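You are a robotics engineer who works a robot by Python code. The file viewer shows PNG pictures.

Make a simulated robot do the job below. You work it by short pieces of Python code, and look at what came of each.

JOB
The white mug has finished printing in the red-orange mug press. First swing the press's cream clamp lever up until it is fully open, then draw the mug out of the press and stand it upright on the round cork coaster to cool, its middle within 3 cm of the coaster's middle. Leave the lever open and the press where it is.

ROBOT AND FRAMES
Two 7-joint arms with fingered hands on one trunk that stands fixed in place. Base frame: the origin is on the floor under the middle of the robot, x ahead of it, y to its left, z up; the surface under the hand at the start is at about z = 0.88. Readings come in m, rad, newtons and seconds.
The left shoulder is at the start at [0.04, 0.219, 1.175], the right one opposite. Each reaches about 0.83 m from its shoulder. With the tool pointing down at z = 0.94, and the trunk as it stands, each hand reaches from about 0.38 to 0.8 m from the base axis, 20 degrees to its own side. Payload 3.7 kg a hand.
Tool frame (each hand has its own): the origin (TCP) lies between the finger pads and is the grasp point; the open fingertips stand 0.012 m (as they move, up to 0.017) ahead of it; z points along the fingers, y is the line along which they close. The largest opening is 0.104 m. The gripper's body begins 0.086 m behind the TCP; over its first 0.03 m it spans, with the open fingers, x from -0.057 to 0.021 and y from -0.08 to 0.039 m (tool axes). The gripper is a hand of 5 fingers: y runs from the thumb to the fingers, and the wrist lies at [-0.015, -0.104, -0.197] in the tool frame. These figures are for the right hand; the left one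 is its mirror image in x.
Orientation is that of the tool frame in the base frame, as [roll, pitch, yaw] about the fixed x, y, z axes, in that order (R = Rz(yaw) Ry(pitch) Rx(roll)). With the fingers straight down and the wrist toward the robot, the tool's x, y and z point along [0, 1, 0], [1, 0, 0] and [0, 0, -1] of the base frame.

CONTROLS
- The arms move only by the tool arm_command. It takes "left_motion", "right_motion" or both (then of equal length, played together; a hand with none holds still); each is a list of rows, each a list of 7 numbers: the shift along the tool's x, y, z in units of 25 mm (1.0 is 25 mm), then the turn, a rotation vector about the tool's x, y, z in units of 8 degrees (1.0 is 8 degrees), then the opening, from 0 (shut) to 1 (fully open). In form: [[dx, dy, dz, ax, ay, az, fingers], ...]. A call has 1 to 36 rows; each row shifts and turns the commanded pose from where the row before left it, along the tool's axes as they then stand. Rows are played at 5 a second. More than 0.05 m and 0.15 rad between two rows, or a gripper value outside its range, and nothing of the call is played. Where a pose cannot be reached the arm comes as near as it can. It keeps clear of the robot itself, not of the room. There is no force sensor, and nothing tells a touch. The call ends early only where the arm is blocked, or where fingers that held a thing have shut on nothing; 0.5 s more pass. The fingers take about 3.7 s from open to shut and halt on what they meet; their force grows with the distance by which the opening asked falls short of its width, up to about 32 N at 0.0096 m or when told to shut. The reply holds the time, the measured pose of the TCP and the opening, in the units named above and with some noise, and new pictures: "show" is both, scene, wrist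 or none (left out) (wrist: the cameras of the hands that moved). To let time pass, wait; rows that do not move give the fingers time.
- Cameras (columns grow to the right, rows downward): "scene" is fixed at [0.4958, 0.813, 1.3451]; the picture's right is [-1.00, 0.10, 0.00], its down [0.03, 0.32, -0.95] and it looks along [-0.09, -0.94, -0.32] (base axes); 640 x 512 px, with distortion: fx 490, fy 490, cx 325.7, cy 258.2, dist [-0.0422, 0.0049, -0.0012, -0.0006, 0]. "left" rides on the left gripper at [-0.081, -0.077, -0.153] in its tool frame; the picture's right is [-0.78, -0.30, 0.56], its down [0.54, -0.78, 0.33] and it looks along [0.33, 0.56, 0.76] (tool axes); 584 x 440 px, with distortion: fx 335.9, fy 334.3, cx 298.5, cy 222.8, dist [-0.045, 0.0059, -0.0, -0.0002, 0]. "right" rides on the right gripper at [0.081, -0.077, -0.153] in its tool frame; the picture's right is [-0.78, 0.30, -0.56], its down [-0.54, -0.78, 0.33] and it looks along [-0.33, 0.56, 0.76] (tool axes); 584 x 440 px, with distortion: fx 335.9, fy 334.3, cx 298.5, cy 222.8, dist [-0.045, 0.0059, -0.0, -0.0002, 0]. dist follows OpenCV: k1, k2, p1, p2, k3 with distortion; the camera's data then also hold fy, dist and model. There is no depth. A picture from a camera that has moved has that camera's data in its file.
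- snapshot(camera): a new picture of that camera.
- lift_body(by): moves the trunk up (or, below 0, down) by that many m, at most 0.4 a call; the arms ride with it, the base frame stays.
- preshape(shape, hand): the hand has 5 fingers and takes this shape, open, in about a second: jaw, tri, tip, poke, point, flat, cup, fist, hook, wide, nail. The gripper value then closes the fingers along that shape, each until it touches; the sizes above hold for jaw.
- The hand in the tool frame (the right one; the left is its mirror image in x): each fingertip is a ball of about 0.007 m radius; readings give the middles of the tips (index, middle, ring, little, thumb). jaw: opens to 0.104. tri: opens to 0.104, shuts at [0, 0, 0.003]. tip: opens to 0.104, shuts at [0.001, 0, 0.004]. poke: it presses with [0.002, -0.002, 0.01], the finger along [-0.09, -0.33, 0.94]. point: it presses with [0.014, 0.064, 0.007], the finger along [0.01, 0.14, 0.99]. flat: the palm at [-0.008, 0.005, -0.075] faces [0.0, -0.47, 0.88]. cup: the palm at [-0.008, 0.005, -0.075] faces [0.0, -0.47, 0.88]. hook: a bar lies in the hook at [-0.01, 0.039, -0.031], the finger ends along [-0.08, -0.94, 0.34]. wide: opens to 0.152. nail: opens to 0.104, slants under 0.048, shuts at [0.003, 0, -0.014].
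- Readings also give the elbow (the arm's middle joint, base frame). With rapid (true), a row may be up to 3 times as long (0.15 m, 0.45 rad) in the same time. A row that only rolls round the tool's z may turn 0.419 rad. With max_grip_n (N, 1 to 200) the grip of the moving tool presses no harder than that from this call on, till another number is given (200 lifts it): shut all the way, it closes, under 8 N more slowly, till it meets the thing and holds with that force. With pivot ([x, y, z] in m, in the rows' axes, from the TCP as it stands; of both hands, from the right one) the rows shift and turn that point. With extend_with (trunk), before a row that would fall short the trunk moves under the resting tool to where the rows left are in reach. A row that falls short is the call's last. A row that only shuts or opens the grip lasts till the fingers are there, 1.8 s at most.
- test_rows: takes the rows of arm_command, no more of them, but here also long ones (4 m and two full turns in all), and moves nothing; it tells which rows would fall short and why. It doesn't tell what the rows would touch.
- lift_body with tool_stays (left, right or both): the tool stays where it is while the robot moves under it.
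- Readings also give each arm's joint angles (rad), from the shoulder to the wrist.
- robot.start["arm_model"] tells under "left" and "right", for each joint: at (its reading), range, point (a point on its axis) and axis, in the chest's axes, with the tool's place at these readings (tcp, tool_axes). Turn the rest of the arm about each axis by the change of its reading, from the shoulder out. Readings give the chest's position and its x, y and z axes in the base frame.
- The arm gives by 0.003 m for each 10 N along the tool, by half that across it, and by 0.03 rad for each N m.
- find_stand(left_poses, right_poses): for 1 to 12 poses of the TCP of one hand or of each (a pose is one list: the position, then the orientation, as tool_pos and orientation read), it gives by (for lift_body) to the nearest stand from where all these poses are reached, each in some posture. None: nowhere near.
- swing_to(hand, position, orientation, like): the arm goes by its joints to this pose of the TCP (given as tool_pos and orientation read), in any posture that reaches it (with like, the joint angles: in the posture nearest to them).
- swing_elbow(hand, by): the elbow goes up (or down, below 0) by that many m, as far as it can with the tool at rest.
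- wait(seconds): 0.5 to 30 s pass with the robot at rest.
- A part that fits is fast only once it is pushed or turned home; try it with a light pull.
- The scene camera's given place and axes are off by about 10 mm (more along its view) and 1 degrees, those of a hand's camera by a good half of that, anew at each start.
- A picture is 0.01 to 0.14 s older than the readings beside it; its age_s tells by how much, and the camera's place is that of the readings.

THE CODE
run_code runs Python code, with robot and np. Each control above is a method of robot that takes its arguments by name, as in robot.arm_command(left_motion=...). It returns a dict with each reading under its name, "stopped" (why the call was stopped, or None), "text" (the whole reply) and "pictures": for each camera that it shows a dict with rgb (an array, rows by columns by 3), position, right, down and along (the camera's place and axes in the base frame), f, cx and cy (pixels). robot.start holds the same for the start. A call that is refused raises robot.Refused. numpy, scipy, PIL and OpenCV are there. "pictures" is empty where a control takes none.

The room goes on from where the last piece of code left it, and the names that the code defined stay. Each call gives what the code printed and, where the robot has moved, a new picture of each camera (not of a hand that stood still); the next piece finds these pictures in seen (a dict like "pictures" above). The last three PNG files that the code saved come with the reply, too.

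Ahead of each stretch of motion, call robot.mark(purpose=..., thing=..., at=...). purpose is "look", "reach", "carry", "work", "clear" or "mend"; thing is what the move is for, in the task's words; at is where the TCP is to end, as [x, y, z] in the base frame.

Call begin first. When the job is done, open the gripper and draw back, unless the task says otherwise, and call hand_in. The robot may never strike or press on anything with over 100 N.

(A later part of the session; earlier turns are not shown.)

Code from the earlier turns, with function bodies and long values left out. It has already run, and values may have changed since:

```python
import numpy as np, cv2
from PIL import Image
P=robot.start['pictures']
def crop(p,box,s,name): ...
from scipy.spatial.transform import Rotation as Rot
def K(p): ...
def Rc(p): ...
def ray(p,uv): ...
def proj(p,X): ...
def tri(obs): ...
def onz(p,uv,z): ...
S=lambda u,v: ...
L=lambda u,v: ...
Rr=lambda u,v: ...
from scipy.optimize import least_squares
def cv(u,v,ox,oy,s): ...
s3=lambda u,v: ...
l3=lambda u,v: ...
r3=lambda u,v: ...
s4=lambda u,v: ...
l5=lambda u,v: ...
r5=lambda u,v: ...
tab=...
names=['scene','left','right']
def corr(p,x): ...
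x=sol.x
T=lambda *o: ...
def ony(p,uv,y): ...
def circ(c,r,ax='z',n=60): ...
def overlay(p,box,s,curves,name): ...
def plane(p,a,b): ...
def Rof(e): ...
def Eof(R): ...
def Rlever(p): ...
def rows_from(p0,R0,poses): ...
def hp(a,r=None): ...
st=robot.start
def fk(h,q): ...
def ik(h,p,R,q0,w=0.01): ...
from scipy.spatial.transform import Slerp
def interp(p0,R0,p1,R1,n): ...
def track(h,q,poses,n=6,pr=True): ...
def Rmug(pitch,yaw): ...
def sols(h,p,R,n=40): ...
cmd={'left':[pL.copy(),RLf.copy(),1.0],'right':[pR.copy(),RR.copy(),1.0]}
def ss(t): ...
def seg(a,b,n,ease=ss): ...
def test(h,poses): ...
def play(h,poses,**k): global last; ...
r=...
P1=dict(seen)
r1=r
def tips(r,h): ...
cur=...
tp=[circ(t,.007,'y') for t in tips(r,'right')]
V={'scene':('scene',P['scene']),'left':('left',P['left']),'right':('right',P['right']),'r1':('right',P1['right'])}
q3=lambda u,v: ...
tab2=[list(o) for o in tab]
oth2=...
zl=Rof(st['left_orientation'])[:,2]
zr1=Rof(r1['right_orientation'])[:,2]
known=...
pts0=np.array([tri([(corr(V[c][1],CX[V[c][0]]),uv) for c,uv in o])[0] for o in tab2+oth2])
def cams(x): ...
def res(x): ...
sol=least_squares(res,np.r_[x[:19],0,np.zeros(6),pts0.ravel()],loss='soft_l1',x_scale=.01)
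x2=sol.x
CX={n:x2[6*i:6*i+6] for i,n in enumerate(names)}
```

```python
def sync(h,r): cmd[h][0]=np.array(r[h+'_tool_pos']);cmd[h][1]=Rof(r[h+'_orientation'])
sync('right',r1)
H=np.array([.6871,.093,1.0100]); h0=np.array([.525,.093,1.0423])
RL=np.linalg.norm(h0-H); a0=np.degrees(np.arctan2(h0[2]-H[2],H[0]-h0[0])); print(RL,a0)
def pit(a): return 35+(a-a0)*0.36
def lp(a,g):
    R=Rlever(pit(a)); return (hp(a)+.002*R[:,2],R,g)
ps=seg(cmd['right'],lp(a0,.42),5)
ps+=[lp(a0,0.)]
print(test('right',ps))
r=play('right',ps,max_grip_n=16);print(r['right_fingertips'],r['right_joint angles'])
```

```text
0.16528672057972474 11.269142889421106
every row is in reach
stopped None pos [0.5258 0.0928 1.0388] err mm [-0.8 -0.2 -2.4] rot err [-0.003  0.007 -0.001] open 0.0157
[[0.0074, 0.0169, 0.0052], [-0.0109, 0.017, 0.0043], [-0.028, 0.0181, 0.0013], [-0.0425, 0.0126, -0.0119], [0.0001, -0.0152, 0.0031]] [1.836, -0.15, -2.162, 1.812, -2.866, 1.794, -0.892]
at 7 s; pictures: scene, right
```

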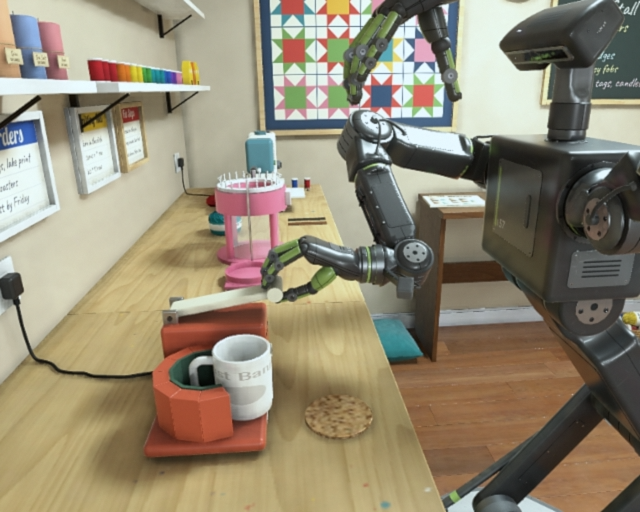

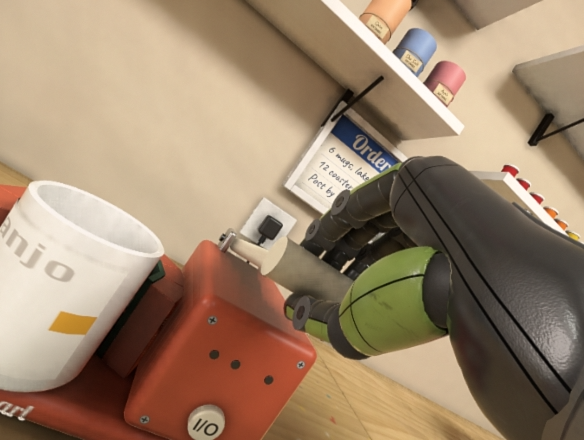

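```python
def levcur(a):
    c=hp(a); return [circ([c[0],.1191,c[2]],.012,'y'),circ([c[0],.0596,c[2]],.012,'y'),np.array([[.687,.1202,1.0091]]),np.array([[.5421,.1228,.9876]]),np.array([[.5415,.0564,.9881]])]
def showlev(a):
    overlay(corr(seen['scene'],CX['scene']),(120,160,340,380),5,levcur(a),'a.png')
    overlay(corr(seen['right'],CX['right']),(180,170,420,380),4,levcur(a),'b.png')
showlev(a0)
```

```text
at 7 s; pictures: a.png, b.png
```

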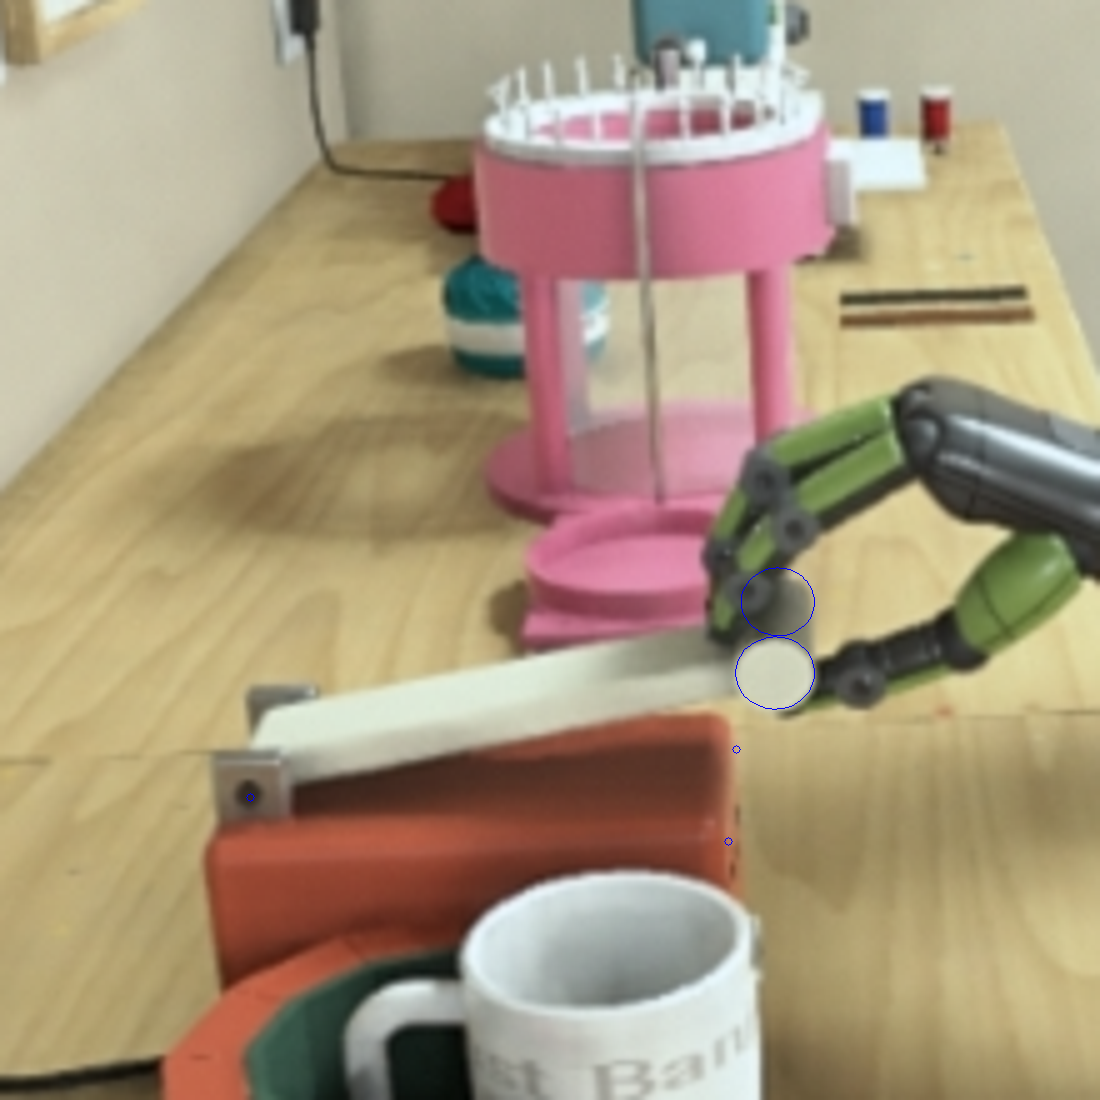

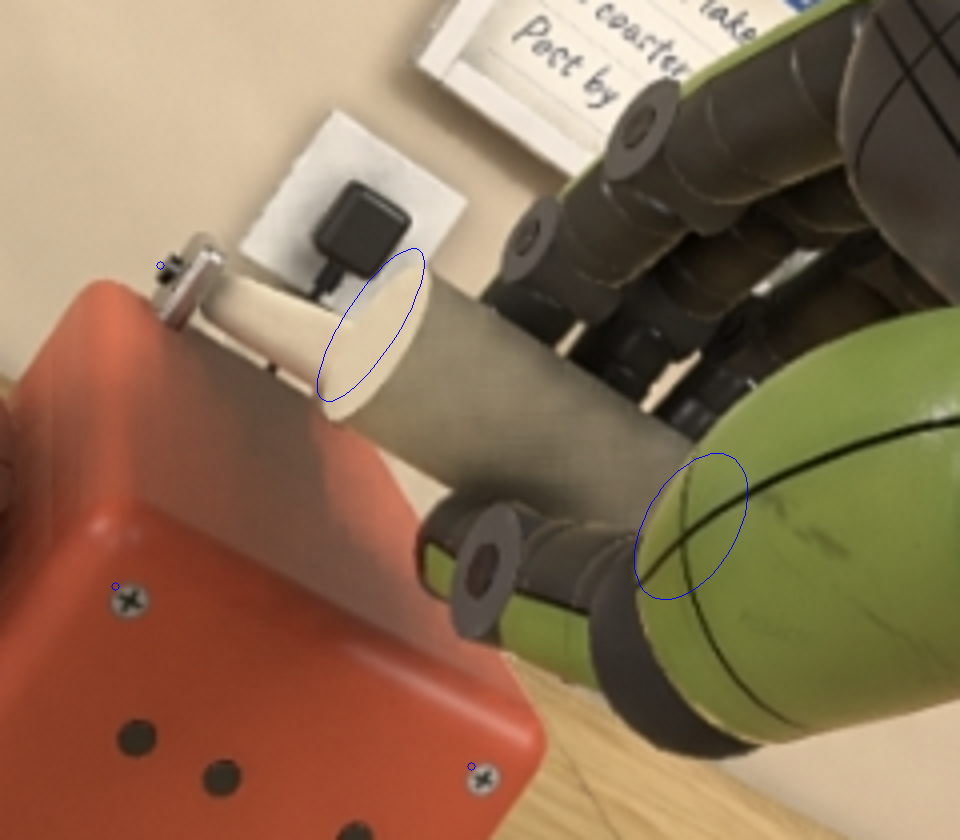

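```python
cmd['right'][0]=cmd['right'][0]+np.array([0,0,-.002])
def arc(a,b,n,ease=ss): return [lp(a+(b-a)*s,0.) for s in ease(np.linspace(0,1,n+1)[1:])]
ps=arc(a0,55,12)
t=test('right',ps);print(t)
if t.startswith('every'):
    robot.mark(purpose='work',thing='cream clamp lever',at=hp(85).tolist())
    r=play('right',ps,show='both');print(r['right_fingertips'],r['right_joint angles'])
    seen=r['pictures'];showlev(55)
```

```text
every row is in reach
stopped None pos [0.5944 0.0923 1.1391] err mm [ 0.8 -0.7 -4.7] rot err [ 0.014  0.003 -0.005] open 0.0137
[[0.0062, 0.0151, 0.0045], [-0.0103, 0.0157, 0.0037], [-0.0267, 0.0168, -0.0005], [-0.0433, 0.0123, -0.0118], [-0.0005, -0.014, 0.0025]] [1.946, 0.031, -1.812, 1.588, -2.538, 1.414, -1.382]
at 9 s; pictures: scene, right, a.png, b.png
```

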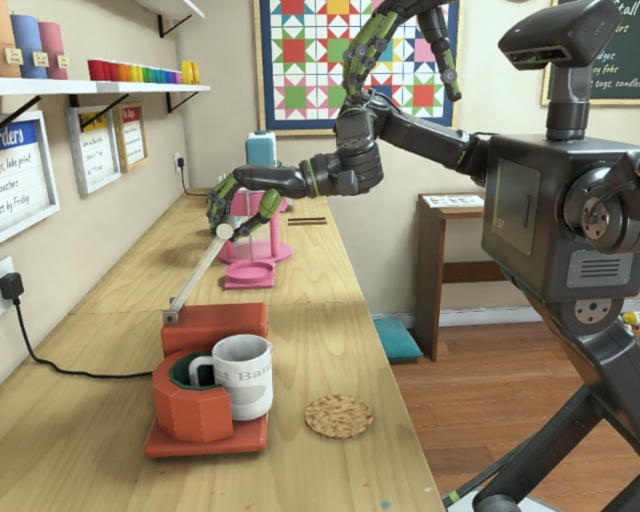

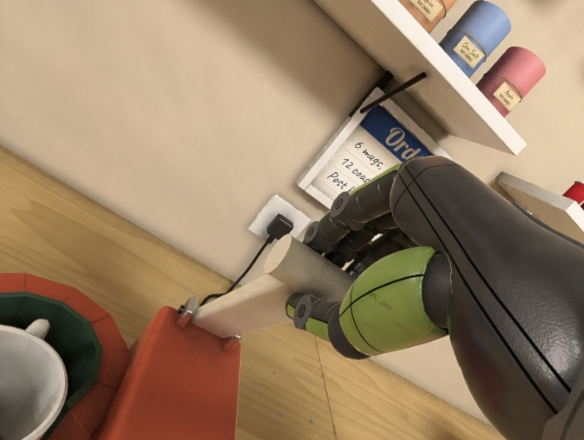

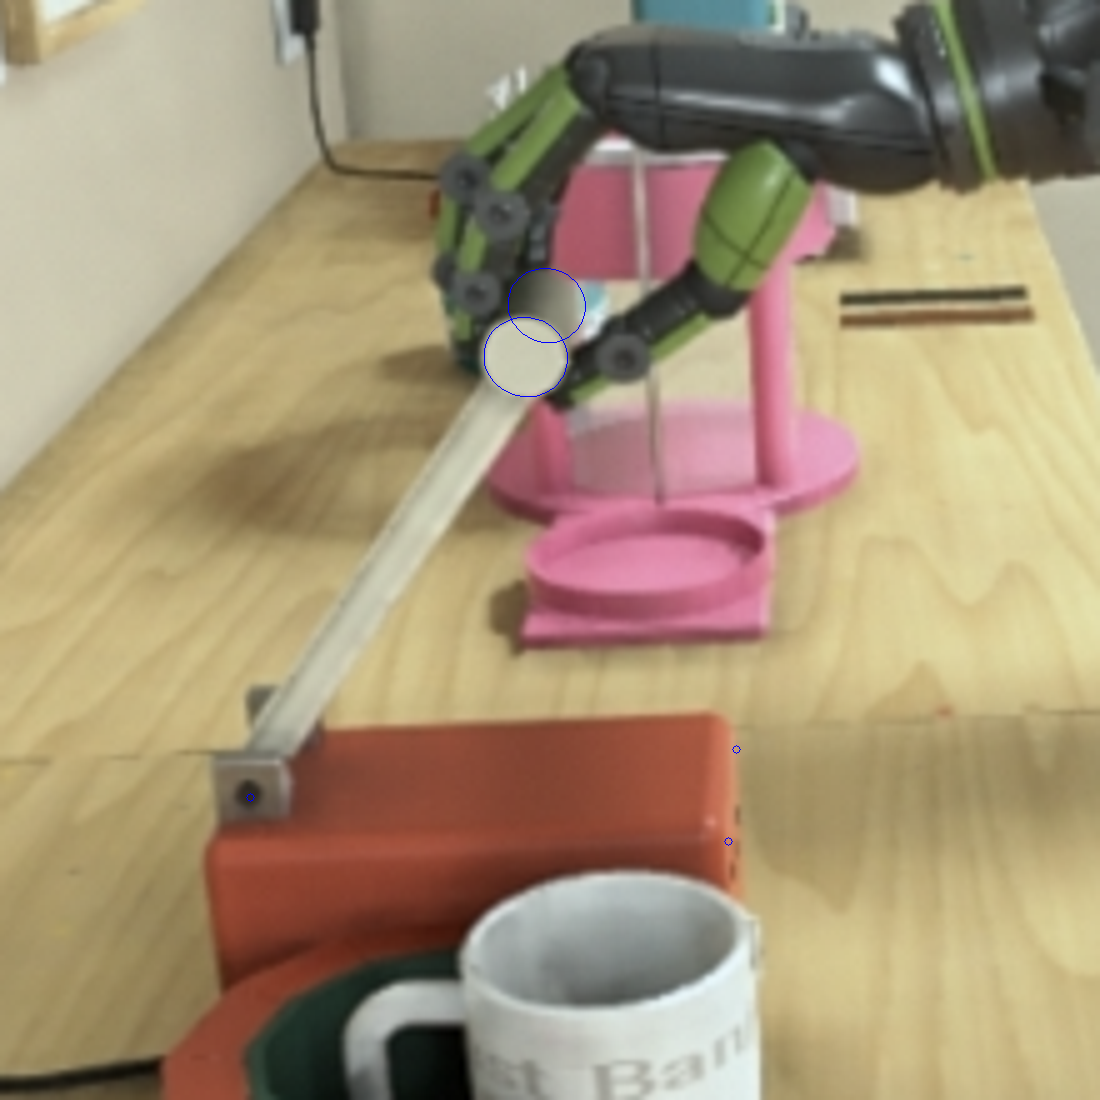

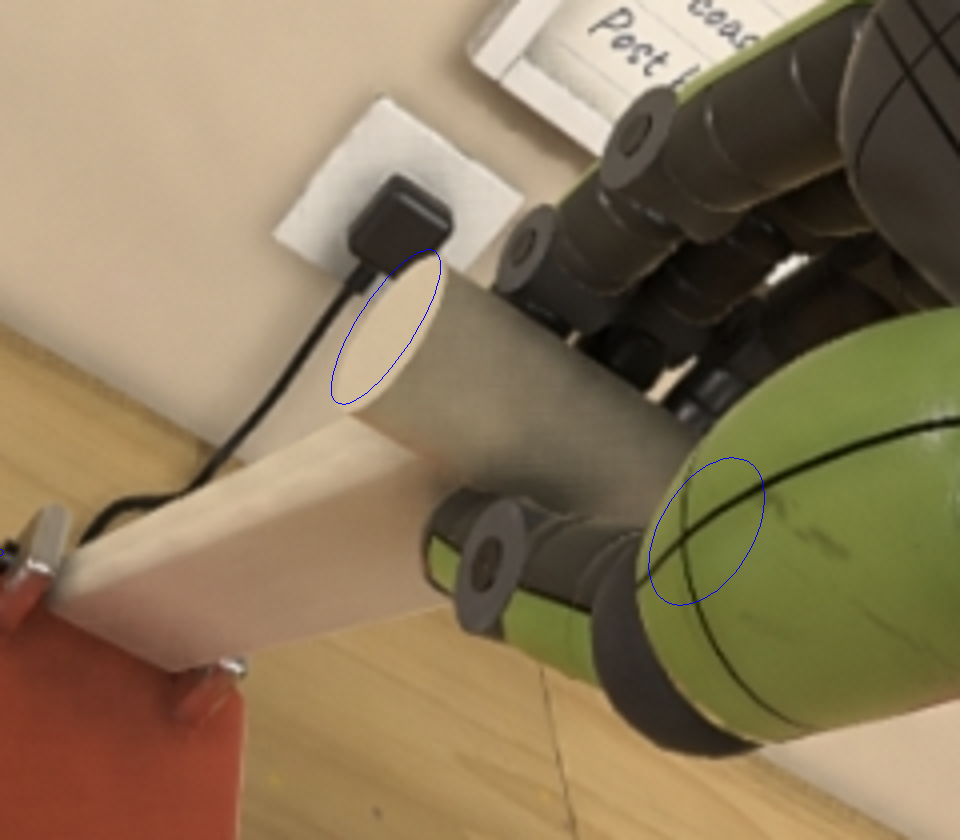

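```python
def gray(p): return cv2.cvtColor(p['rgb'],cv2.COLOR_RGB2GRAY).astype(np.float32)
ref=seen['scene']
def shift(p,box,refp=None):
    a=gray(refp or ref)[box[1]:box[3],box[0]:box[2]]; b=gray(p)[box[1]:box[3],box[0]:box[2]]
    try:
        _,W=cv2.findTransformECC(a,b,np.eye(2,3,dtype=np.float32),cv2.MOTION_TRANSLATION,(3,50,1e-5),None,3); return W[:,2].round(2)
    except Exception as e: return np.array([9.,9.])
from scipy.ndimage import map_coordinates
def levang(p,guess):
    c=corr(p,CX['scene']); im=p['rgb'].astype(float); sc=np.minimum(im[...,1],im[...,2]); best=[]
    for a in np.arange(guess-12,guess+12,.1):
        d=np.array([-np.cos(np.radians(a)),0,np.sin(np.radians(a))]); n=np.array([d[2],0,-d[0]])
        pts=np.array([[H[0],.0894,H[2]]+d*s+n*o for s in np.linspace(.075,.135,15) for o in np.linspace(-.011,.011,12)])
        uv=proj(c,pts); best.append((map_coordinates(sc,[uv[:,1],uv[:,0]],order=1).mean(),a))
    return round(max(best)[1],1)
print(levang(ref,55),levang(P['scene'],11))
def step(a,b,n=2):
    ps=arc(a,b,n,ease=lambda t:t)
    r=play('right',ps,show='both'); p=r['pictures']['scene']
    e=np.array(r['right_tool_pos'])-cmd['right'][0]; tg=np.array([np.sin(np.radians(b)),0,np.cos(np.radians(b))])
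    s1=shift(p,(152,318,200,350)); s2=shift(p,(225,420,285,465)); la=levang(p,b)
    print('  cmd',b,'seen',la,'tang err',round(e@tg*1000,1),'shift',s1,s2,'thumb',r['right_fingertips'][4],'mid',r['right_fingertips'][1])
    bad=r['stopped'] or max(abs(s1).max(),abs(s2).max())>.5 or e@tg<-.0042 or r['right_fingertips'][4][1]<-.0175 or la<b+off-1.5
    return r,bad
off=levang(ref,55)-55
cmd['right'][0]=cmd['right'][0]+np.array([.0005,0,-.003])
a=55
while a<79:
    r,bad=step(a,a+4); a+=4
    if bad: break
seen=r['pictures'];showlev(a)
```

```text
53.6 11.2
stopped None pos [0.604  0.0941 1.1509] err mm [0.8 1.1 0.8] rot err [-0.002  0.005 -0.008] open 0.0131
  cmd 59 seen 58.5 tang err 1.1 shift [-0.84  0.2 ] [-0.5  -0.52] thumb [-0.0007, -0.0198, 0.0034] mid [-0.0116, 0.0129, 0.0017]
at 10 s; pictures: scene, right, a.png, b.png
```

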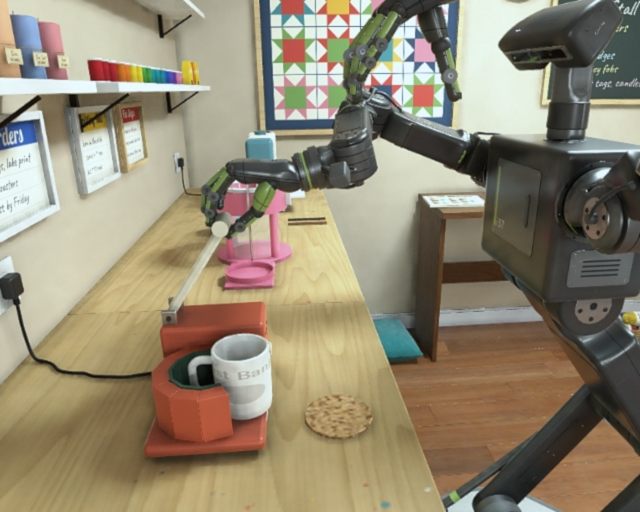

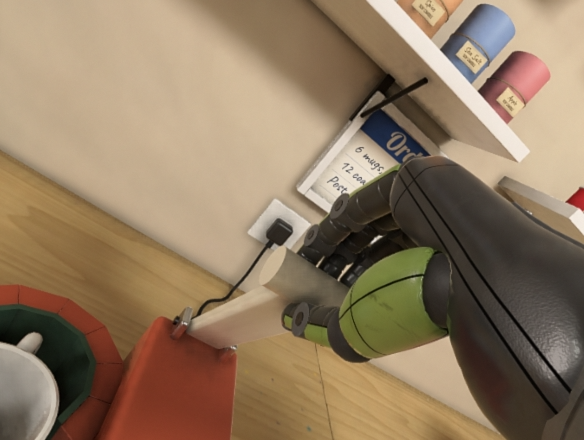

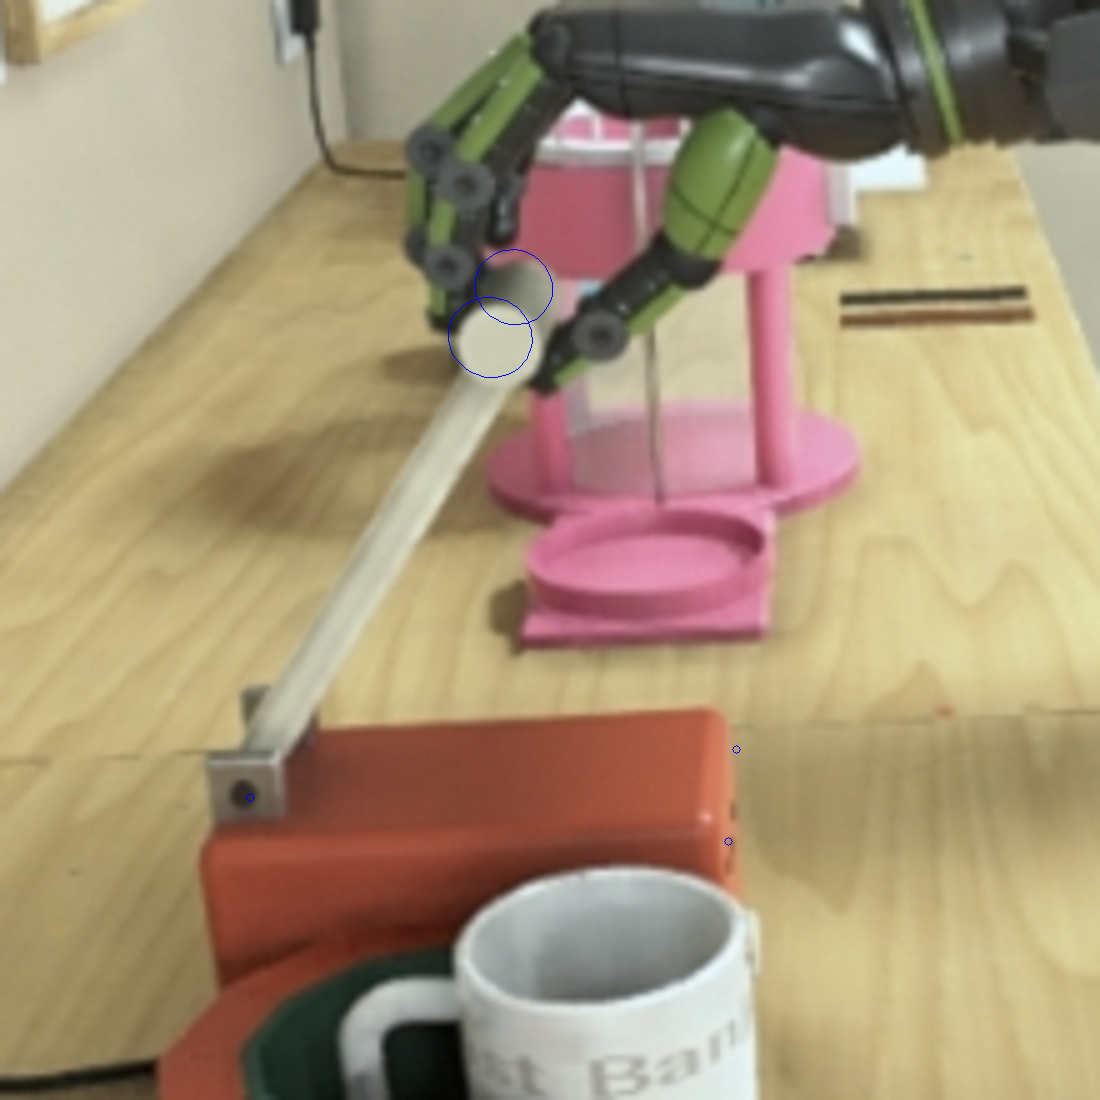

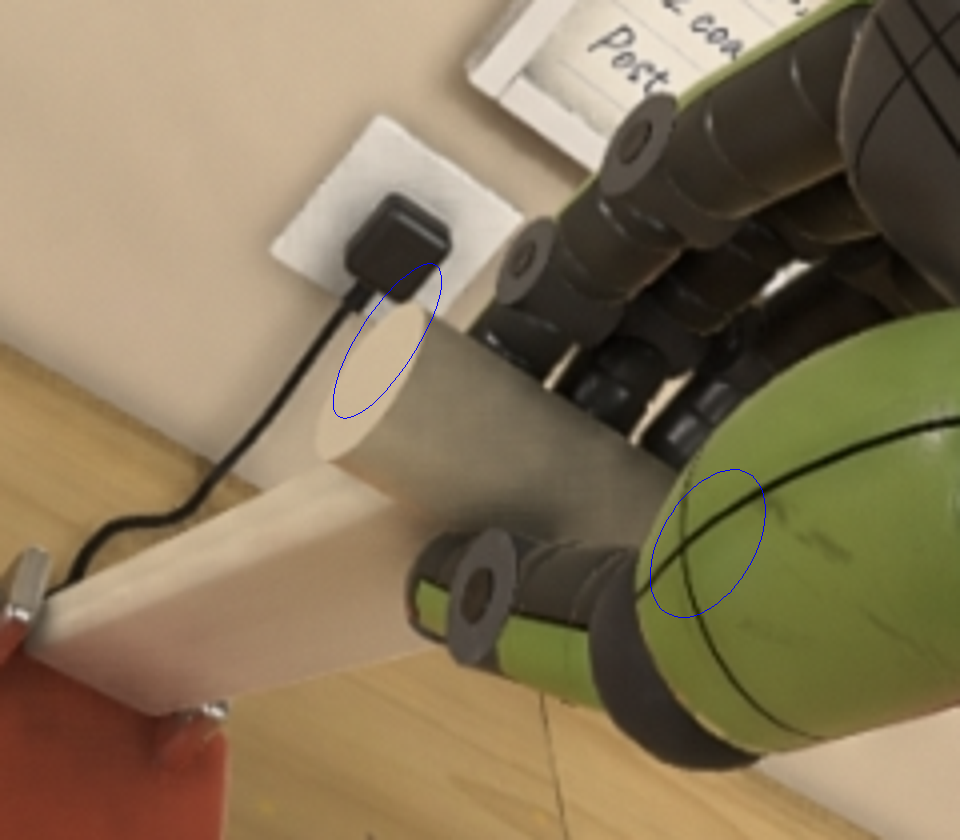

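```python
sn={k:robot.snapshot(camera=k) for k in ['scene','left','right']}
r=sn['right'];print(r['text'])
sc=sn['scene']['pictures']['scene']
for b in [(155,322,200,350),(235,298,275,332),(225,420,285,465),(138,430,180,465),(295,385,385,445)]: print(b,shift(sc,b),shift(ref,b,P['scene']))
crop(sn['left']['pictures']['left'],(330,30,510,280),5,'a.png')
crop(sn['right']['pictures']['right'],(0,220,320,440),4,'b.png')
im=np.hstack([np.array(Image.fromarray(p['rgb']).crop((150,205,260,335)).resize((770,910),Image.BICUBIC)) for p in (ref,sc)]);Image.fromarray(im).save('c.png')
```

```text
taken
(155, 322, 200, 350) [-0.82  0.24] [-0.09  0.98]
(235, 298, 275, 332) [-1.11 -0.8 ] [-0.99 -0.3 ]
(225, 420, 285, 465) [-0.45 -0.47] [-0.02 -0.03]
(138, 430, 180, 465) [-0.16 -0.1 ] [ 0.14 -0.04]
(295, 385, 385, 445) [-0.01  0.01] [0.02 0.01]
at 10 s; pictures: a.png, b.png, c.png
```

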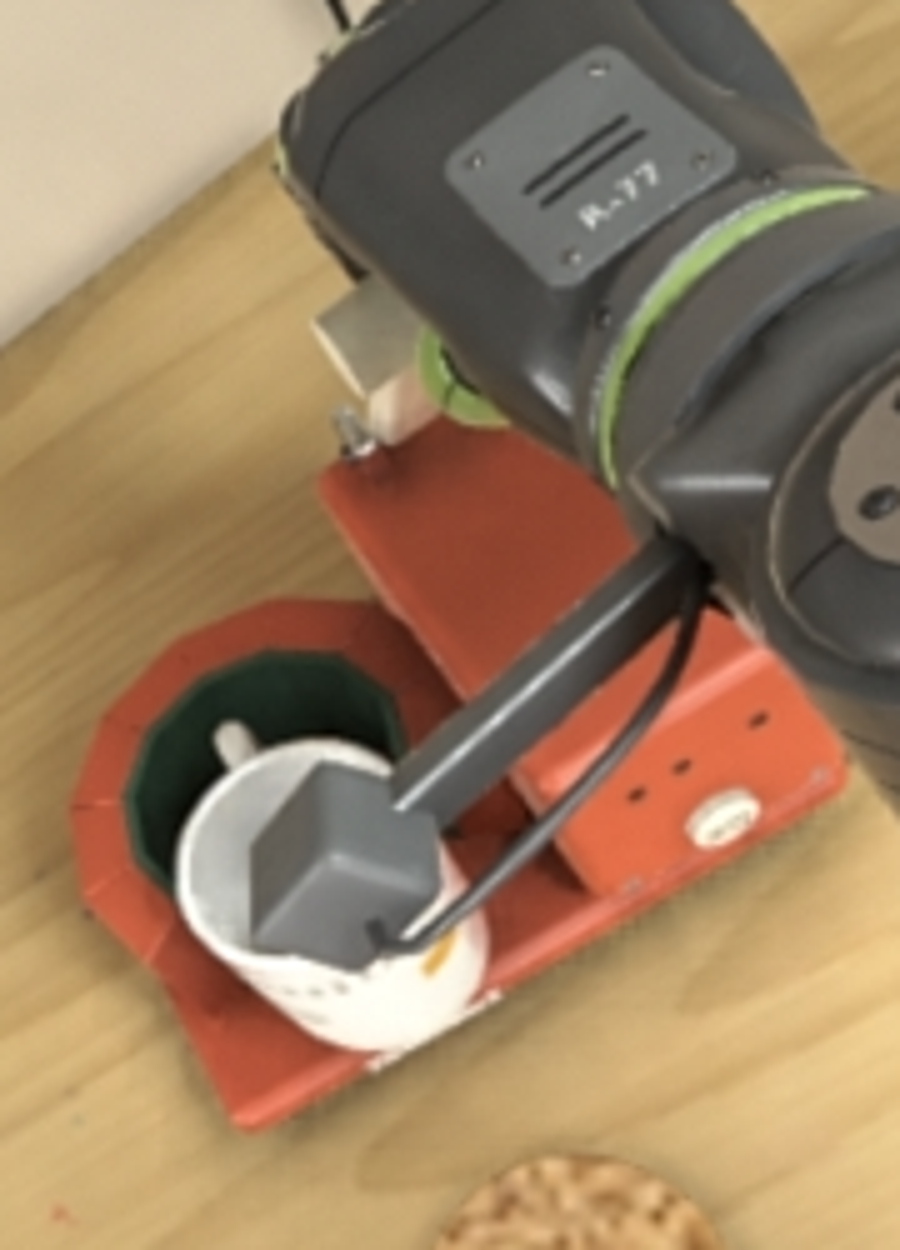

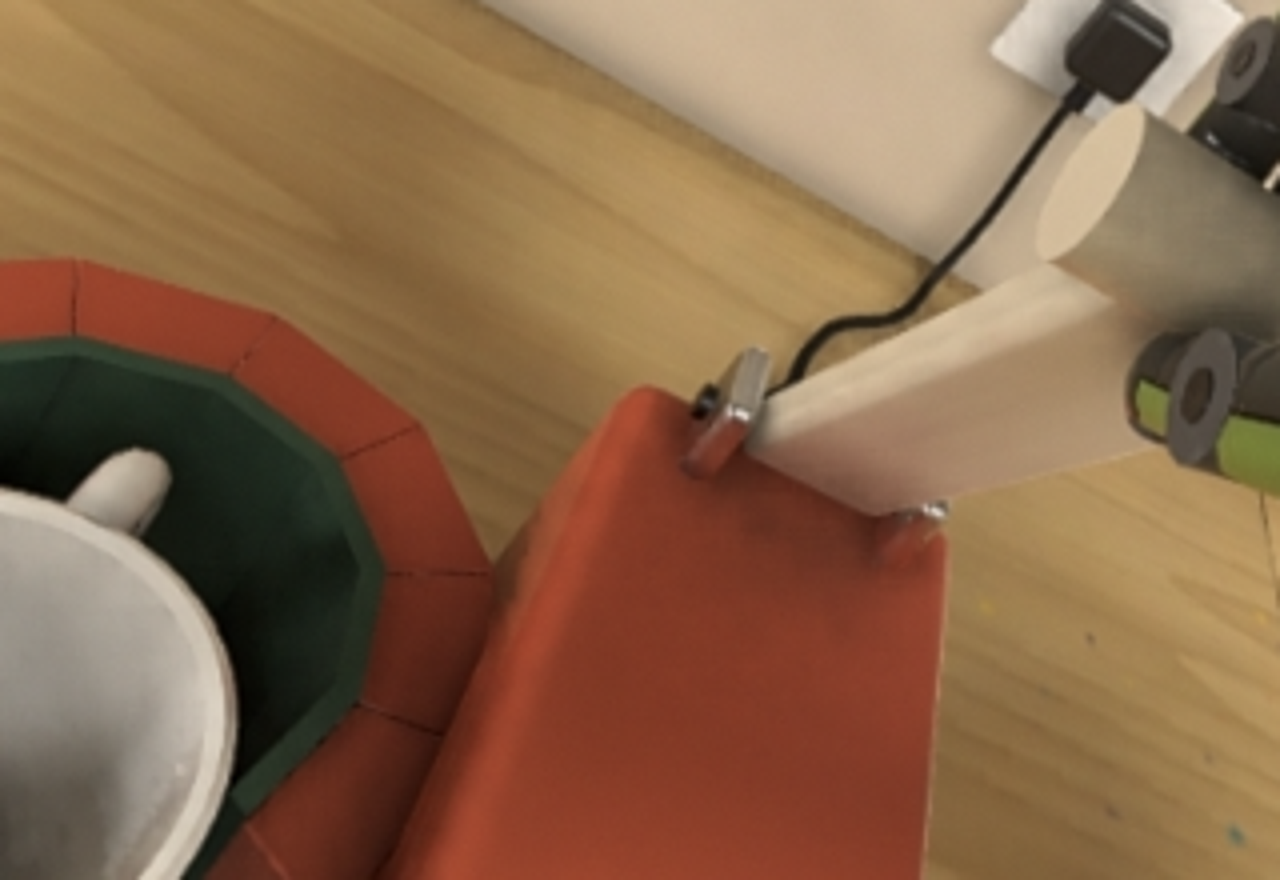

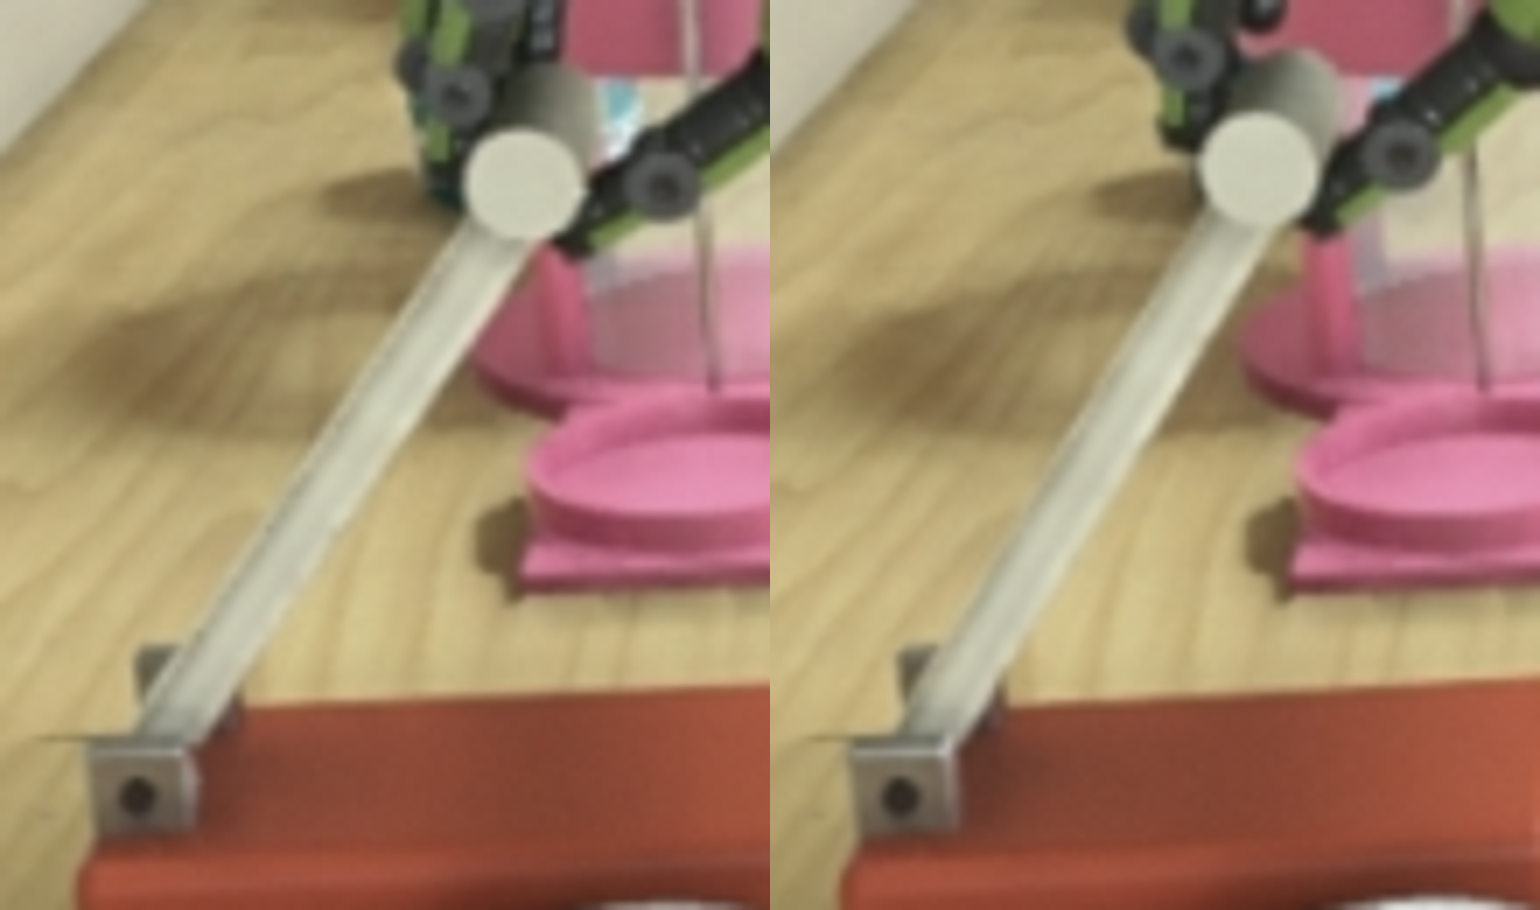

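```python
robot.mark(purpose='clear',thing='cream clamp lever',at=[.47,-.17,1.24])
c=cmd['right']
r=play('right',[(c[0],c[1],.25),(c[0],c[1],.5)],show='both')
seen=r['pictures'];sc=seen['scene']
for b in [(155,322,200,350),(235,298,275,332),(225,420,285,465),(138,430,180,465)]: print(b,shift(sc,b))
showlev(57)
```

```text
stopped None pos [0.6023 0.0938 1.1522] err mm [-0.9  0.8  2.1] rot err [-0.006  0.008 -0.003] open 0.0514
(155, 322, 200, 350) [-0.04  0.33]
(235, 298, 275, 332) [-0.63 -0.06]
(225, 420, 285, 465) [0.02 0.01]
(138, 430, 180, 465) [0.02 0.  ]
at 12 s; pictures: scene, right, a.png, b.png
```

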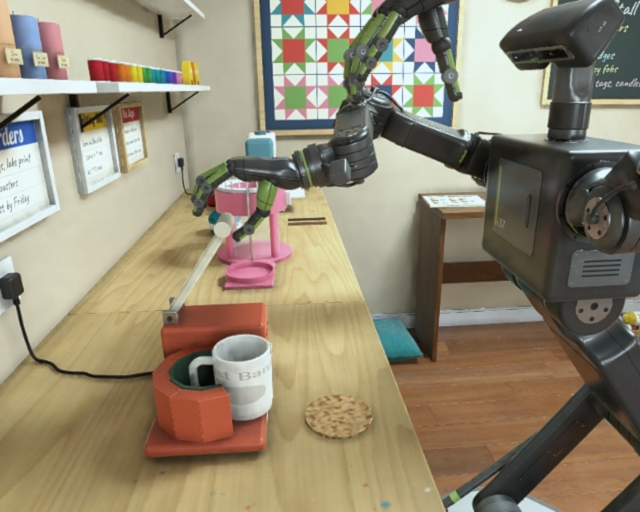

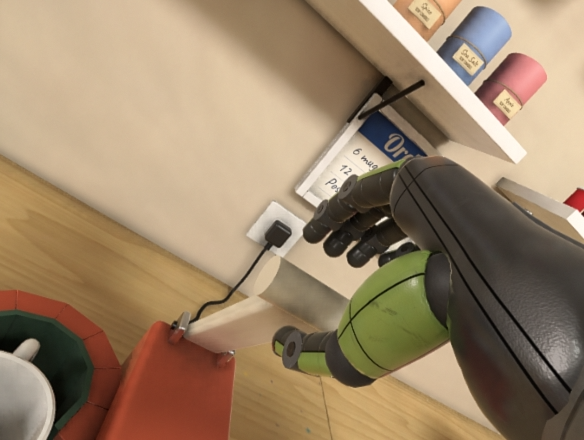

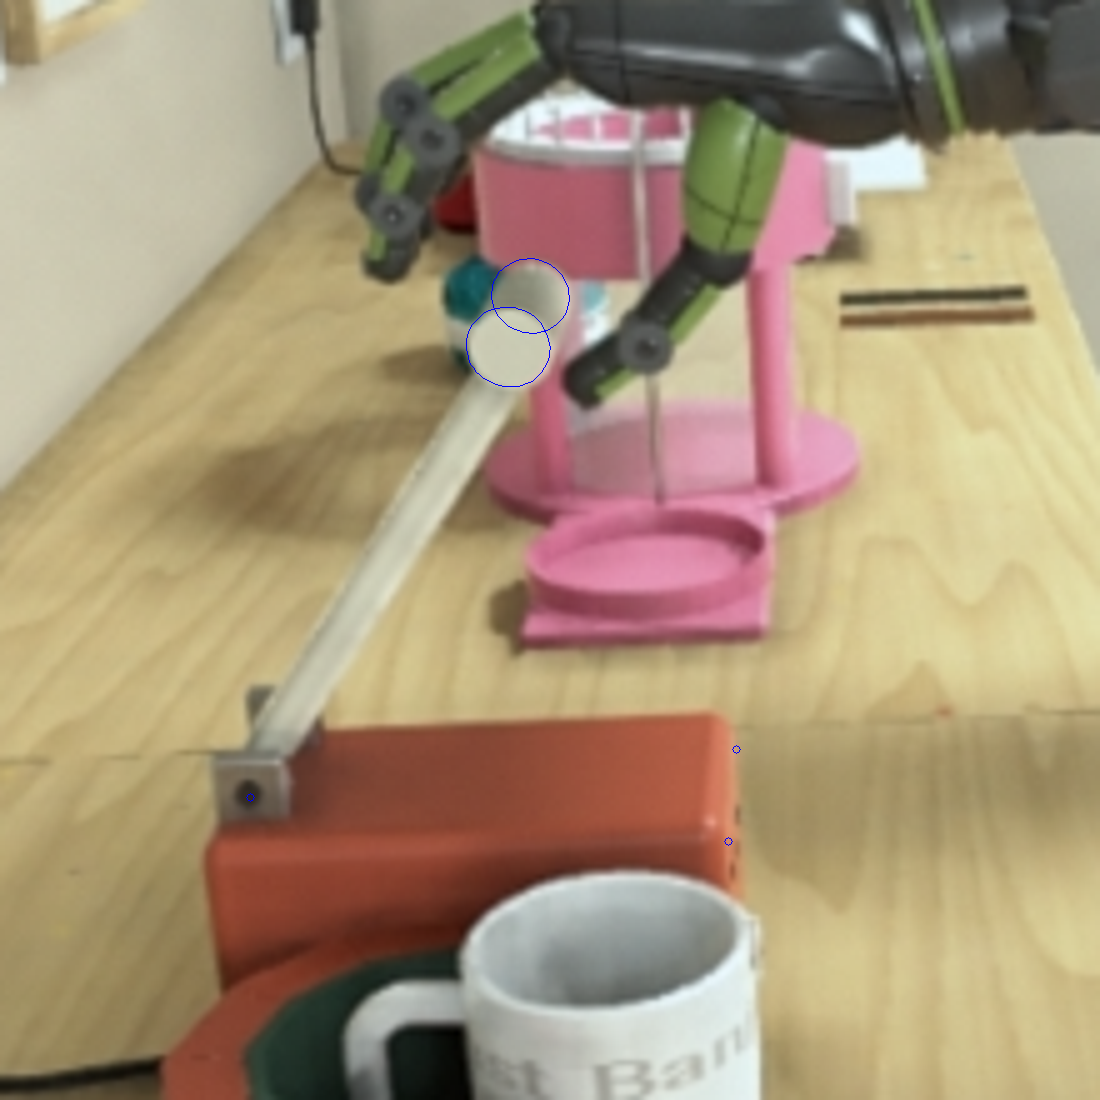

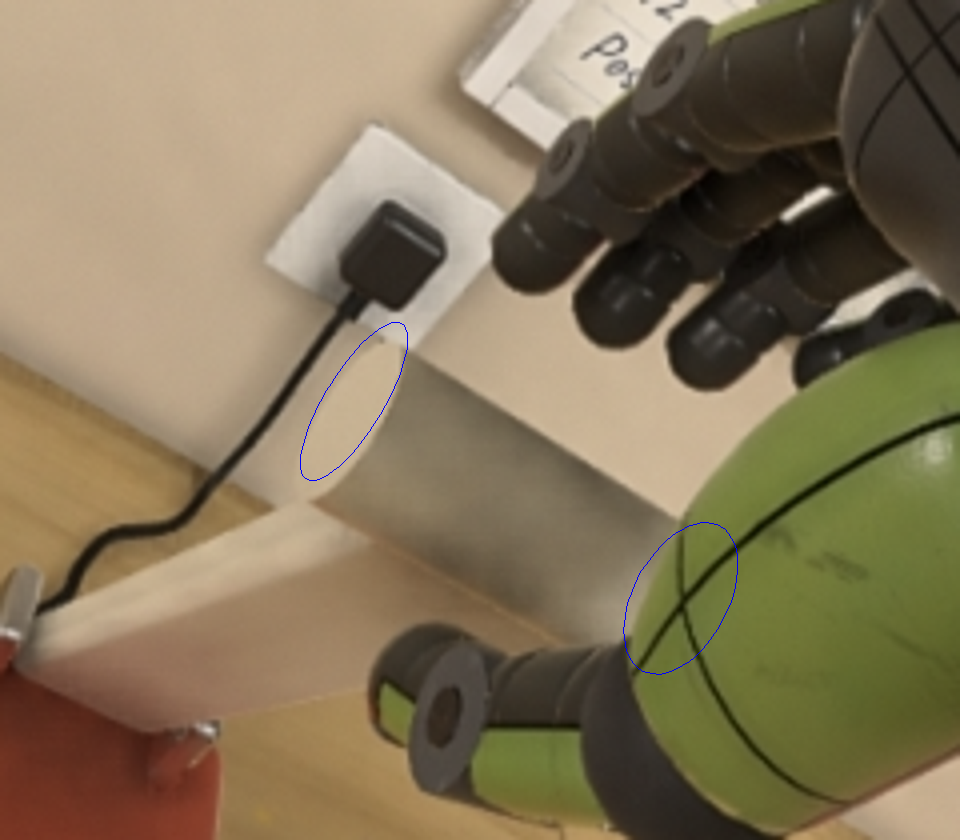

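```python
def bez(pts,R0,R1,g0,g1,n,rot=lambda s:s,ease=ss):
    from math import comb
    pts=np.array(pts); m=len(pts)-1; sl=Slerp([0,1],Rot.from_matrix([R0,R1])); out=[]
    for s in np.clip(ease(np.linspace(0,1,n+1)[1:]),0,1):
        out.append((sum(comb(m,i)*s**i*(1-s)**(m-i)*pts[i] for i in range(m+1)),sl(np.clip(rot(s),0,1)).as_matrix(),g0+(g1-g0)*s))
    return out
c=cmd['right']; end=np.array([.49,-.16,1.23])
ps=bez([c[0],c[0]-.11*c[1][:,2],end],c[1],Rlever(60),.5,1.,11)
t=test('right',ps);print(t)
if t.startswith('every'):
    robot.mark(purpose='clear',thing='cream clamp lever',at=end.tolist())
    r=play('right',ps);print(r['text'])
sync('left',r)
M=np.array([.573,.2043,1.0]); CO=np.array([.437,.211,.884])
def Rg(pi,ya,ro): return Rmug(pi,ya)@Rot.from_euler('x',ro,degrees=True).as_matrix()
ft=np.array(st['left_fingertips'])
for pi,ya,ro in [(72,-50,-6),(78,-50,-6),(72,-45,-6)]:
    R=Rg(pi,ya,ro); u=np.array([np.cos(np.radians(ya)),np.sin(np.radians(ya)),0]); g=M+.004*u; g[2]=.984
    print(pi,ya,ro,'\n',(ft@R.T+g).round(3),'cam',(g+R@np.array([-.081,-.077,-.153])).round(3))
    pl=g+CO-M; pl[2]=g[2]-.02
    ps=[(g+[-.01,0,.06],R,1),(g,R,1),(g+[-.1,0,.012],R,1),(pl,R,1),(pl+[0,0,.08],R,1)]
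    print(test('left',ps));track('left',np.array(r['left_joint angles']),ps)
sl_=robot.snapshot(camera='left')['pictures']['left']
overlay(corr(sl_,CX['left']),(330,30,510,330),4,[circ(M,.0405),circ([M[0],M[1],.905],.0405),circ(CO,.05)],'a.png')
```

```text
every row is in reach
stopped None pos [ 0.4897 -0.1621  1.2317] err mm [-0.3 -2.1  1.7] rot err [-0.005  0.005 -0.007] open 0.1031
clock: 14.6
left_tool_pos: [0.3608, 0.2292, 1.3321]
left_orientation: [-3.139, 0.001, 1.572]
left_opening: 0.1035
left_shape: jaw
left_fingertips: [[-0.0062, 0.0582, 0.0035], [0.0104, 0.0592, 0.0042], [0.0279, 0.0603, 0.0], [0.0426, 0.0576, -0.0193], [0.0002, -0.0598, 0.0021]]
left_joint angles: [-0.033, 2.368, 0.86, 1.78, 2.152, -1.457, 0.749]
left_elbow: [0.0612, 0.4276, 1.4154]
right_tool_pos: [0.4897, -0.1621, 1.2317]
right_orientation: [2.613, -0.001, 1.579]
right_opening: 0.1031
right_shape: jaw
right_fingertips: [[0.0058, 0.0575, 0.0028], [-0.0112, 0.059, 0.004], [-0.028, 0.0605, -0.0007], [-0.043, 0.057, -0.0191], [0.0005, -0.0591, 0.0023]]
right_joint angles: [2.192, 0.897, -1.602, 2.194, -2.124, 1.401, -1.796]
right_elbow: [0.2163, -0.4552, 1.2999]
right joints allow a turn about the tool's z of: [5.236, -0.698]
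trunk travel left (down, up): [-0.412, 0.06]
chest position: [0.0021, 0.0004, 1.1754]
chest axes: [[1.0, 0.0, -0.0011], [0.0, 1.0, -0.0003], [0.0011, 0.0003, 1.0]]
72 -50 -6 
 [[0.623 0.235 0.988]
 [0.614 0.247 0.983]
 [0.603 0.262 0.981]
 [0.587 0.274 0.995]
 [0.532 0.161 0.976]] cam [0.526 0.117 1.146]
every row is in reach
[0.566 0.201 1.044] [-0.86  2.57  0.76  1.89  1.15 -1.07  2.22] 0.0 elb [0.26 0.38 1.34] wr [0.42 0.18 1.22]
[0.576 0.201 0.984] [-1.04  2.57  0.78  1.86  0.99 -1.07  2.32] 0.0 elb [0.28 0.38 1.3 ] wr [0.43 0.18 1.16]
[0.476 0.201 0.996] [-0.91  2.45  0.76  2.26  0.93 -1.26  2.5 ] 0.0 elb [0.25 0.41 1.32] wr [0.33 0.18 1.17]
[0.44  0.208 0.964] [-0.97  2.42  0.71  2.38  0.79 -1.32  2.63] 0.0 elb [0.25 0.42 1.3 ] wr [0.3  0.18 1.14]
[0.44  0.208 1.044] [-0.73  2.36  0.8   2.38  1.08 -1.32  2.42] 0.0 elb [0.21 0.43 1.34] wr [0.3  0.18 1.22]
78 -50 -6 
 [[0.624 0.234 0.988]
 [0.614 0.247 0.984]
 [0.603 0.262 0.984]
 [0.588 0.273 1.   ]
 [0.531 0.162 0.976]] cam [0.536 0.104 1.142]
every row is in reach
[0.566 0.201 1.044] [-0.94  2.57  0.88  1.83  1.2  -1.21  2.08] 0.0 elb [0.27 0.38 1.33] wr [0.44 0.16 1.22]
[0.576 0.201 0.984] [-1.11  2.57  0.9   1.8   1.04 -1.2   2.16] 0.0 elb [0.29 0.38 1.29] wr [0.45 0.16 1.16]
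[0.476 0.201 0.996] [-0.99  2.44  0.89  2.2   1.01 -1.38  2.35] 0.0 elb [0.26 0.41 1.3 ] wr [0.35 0.16 1.17]
[0.44  0.208 0.964] [-1.04  2.41  0.84  2.33  0.9  -1.43  2.48] 0.0 elb [0.26 0.42 1.29] wr [0.31 0.17 1.14]
[0.44  0.208 1.044] [-0.84  2.36  0.94  2.33  1.15 -1.45  2.3 ] 0.0 elb [0.22 0.43 1.32] wr [0.31 0.17 1.22]
72 -45 -6 
 [[0.621 0.239 0.988]
 [0.61  0.251 0.983]
 [0.598 0.264 0.981]
 [0.581 0.275 0.995]
 [0.536 0.158 0.976]] cam [0.533 0.113 1.146]
every row is in reach
[0.566 0.201 1.044] [-0.92  2.57  0.84  1.87  1.16 -1.19  2.27] 0.0 elb [0.26 0.38 1.33] wr [0.43 0.16 1.22]
[0.576 0.201 0.984] [-1.09  2.57  0.86  1.84  1.   -1.19  2.35] 0.0 elb [0.29 0.38 1.29] wr [0.44 0.16 1.16]
[0.476 0.201 0.996] [-0.97  2.45  0.85  2.24  0.97 -1.37  2.53] 0.0 elb [0.26 0.41 1.31] wr [0.34 0.16 1.17]
[0.44  0.208 0.964] [-1.03  2.42  0.79  2.36  0.85 -1.43  2.67] 0.0 elb [0.26 0.42 1.29] wr [0.3  0.17 1.14]
[0.44  0.208 1.044] [-0.82  2.37  0.9   2.36  1.11 -1.44  2.48] 0.0 elb [0.22 0.43 1.33] wr [0.3  0.17 1.22]
at 15 s; pictures: scene, right, a.png
```

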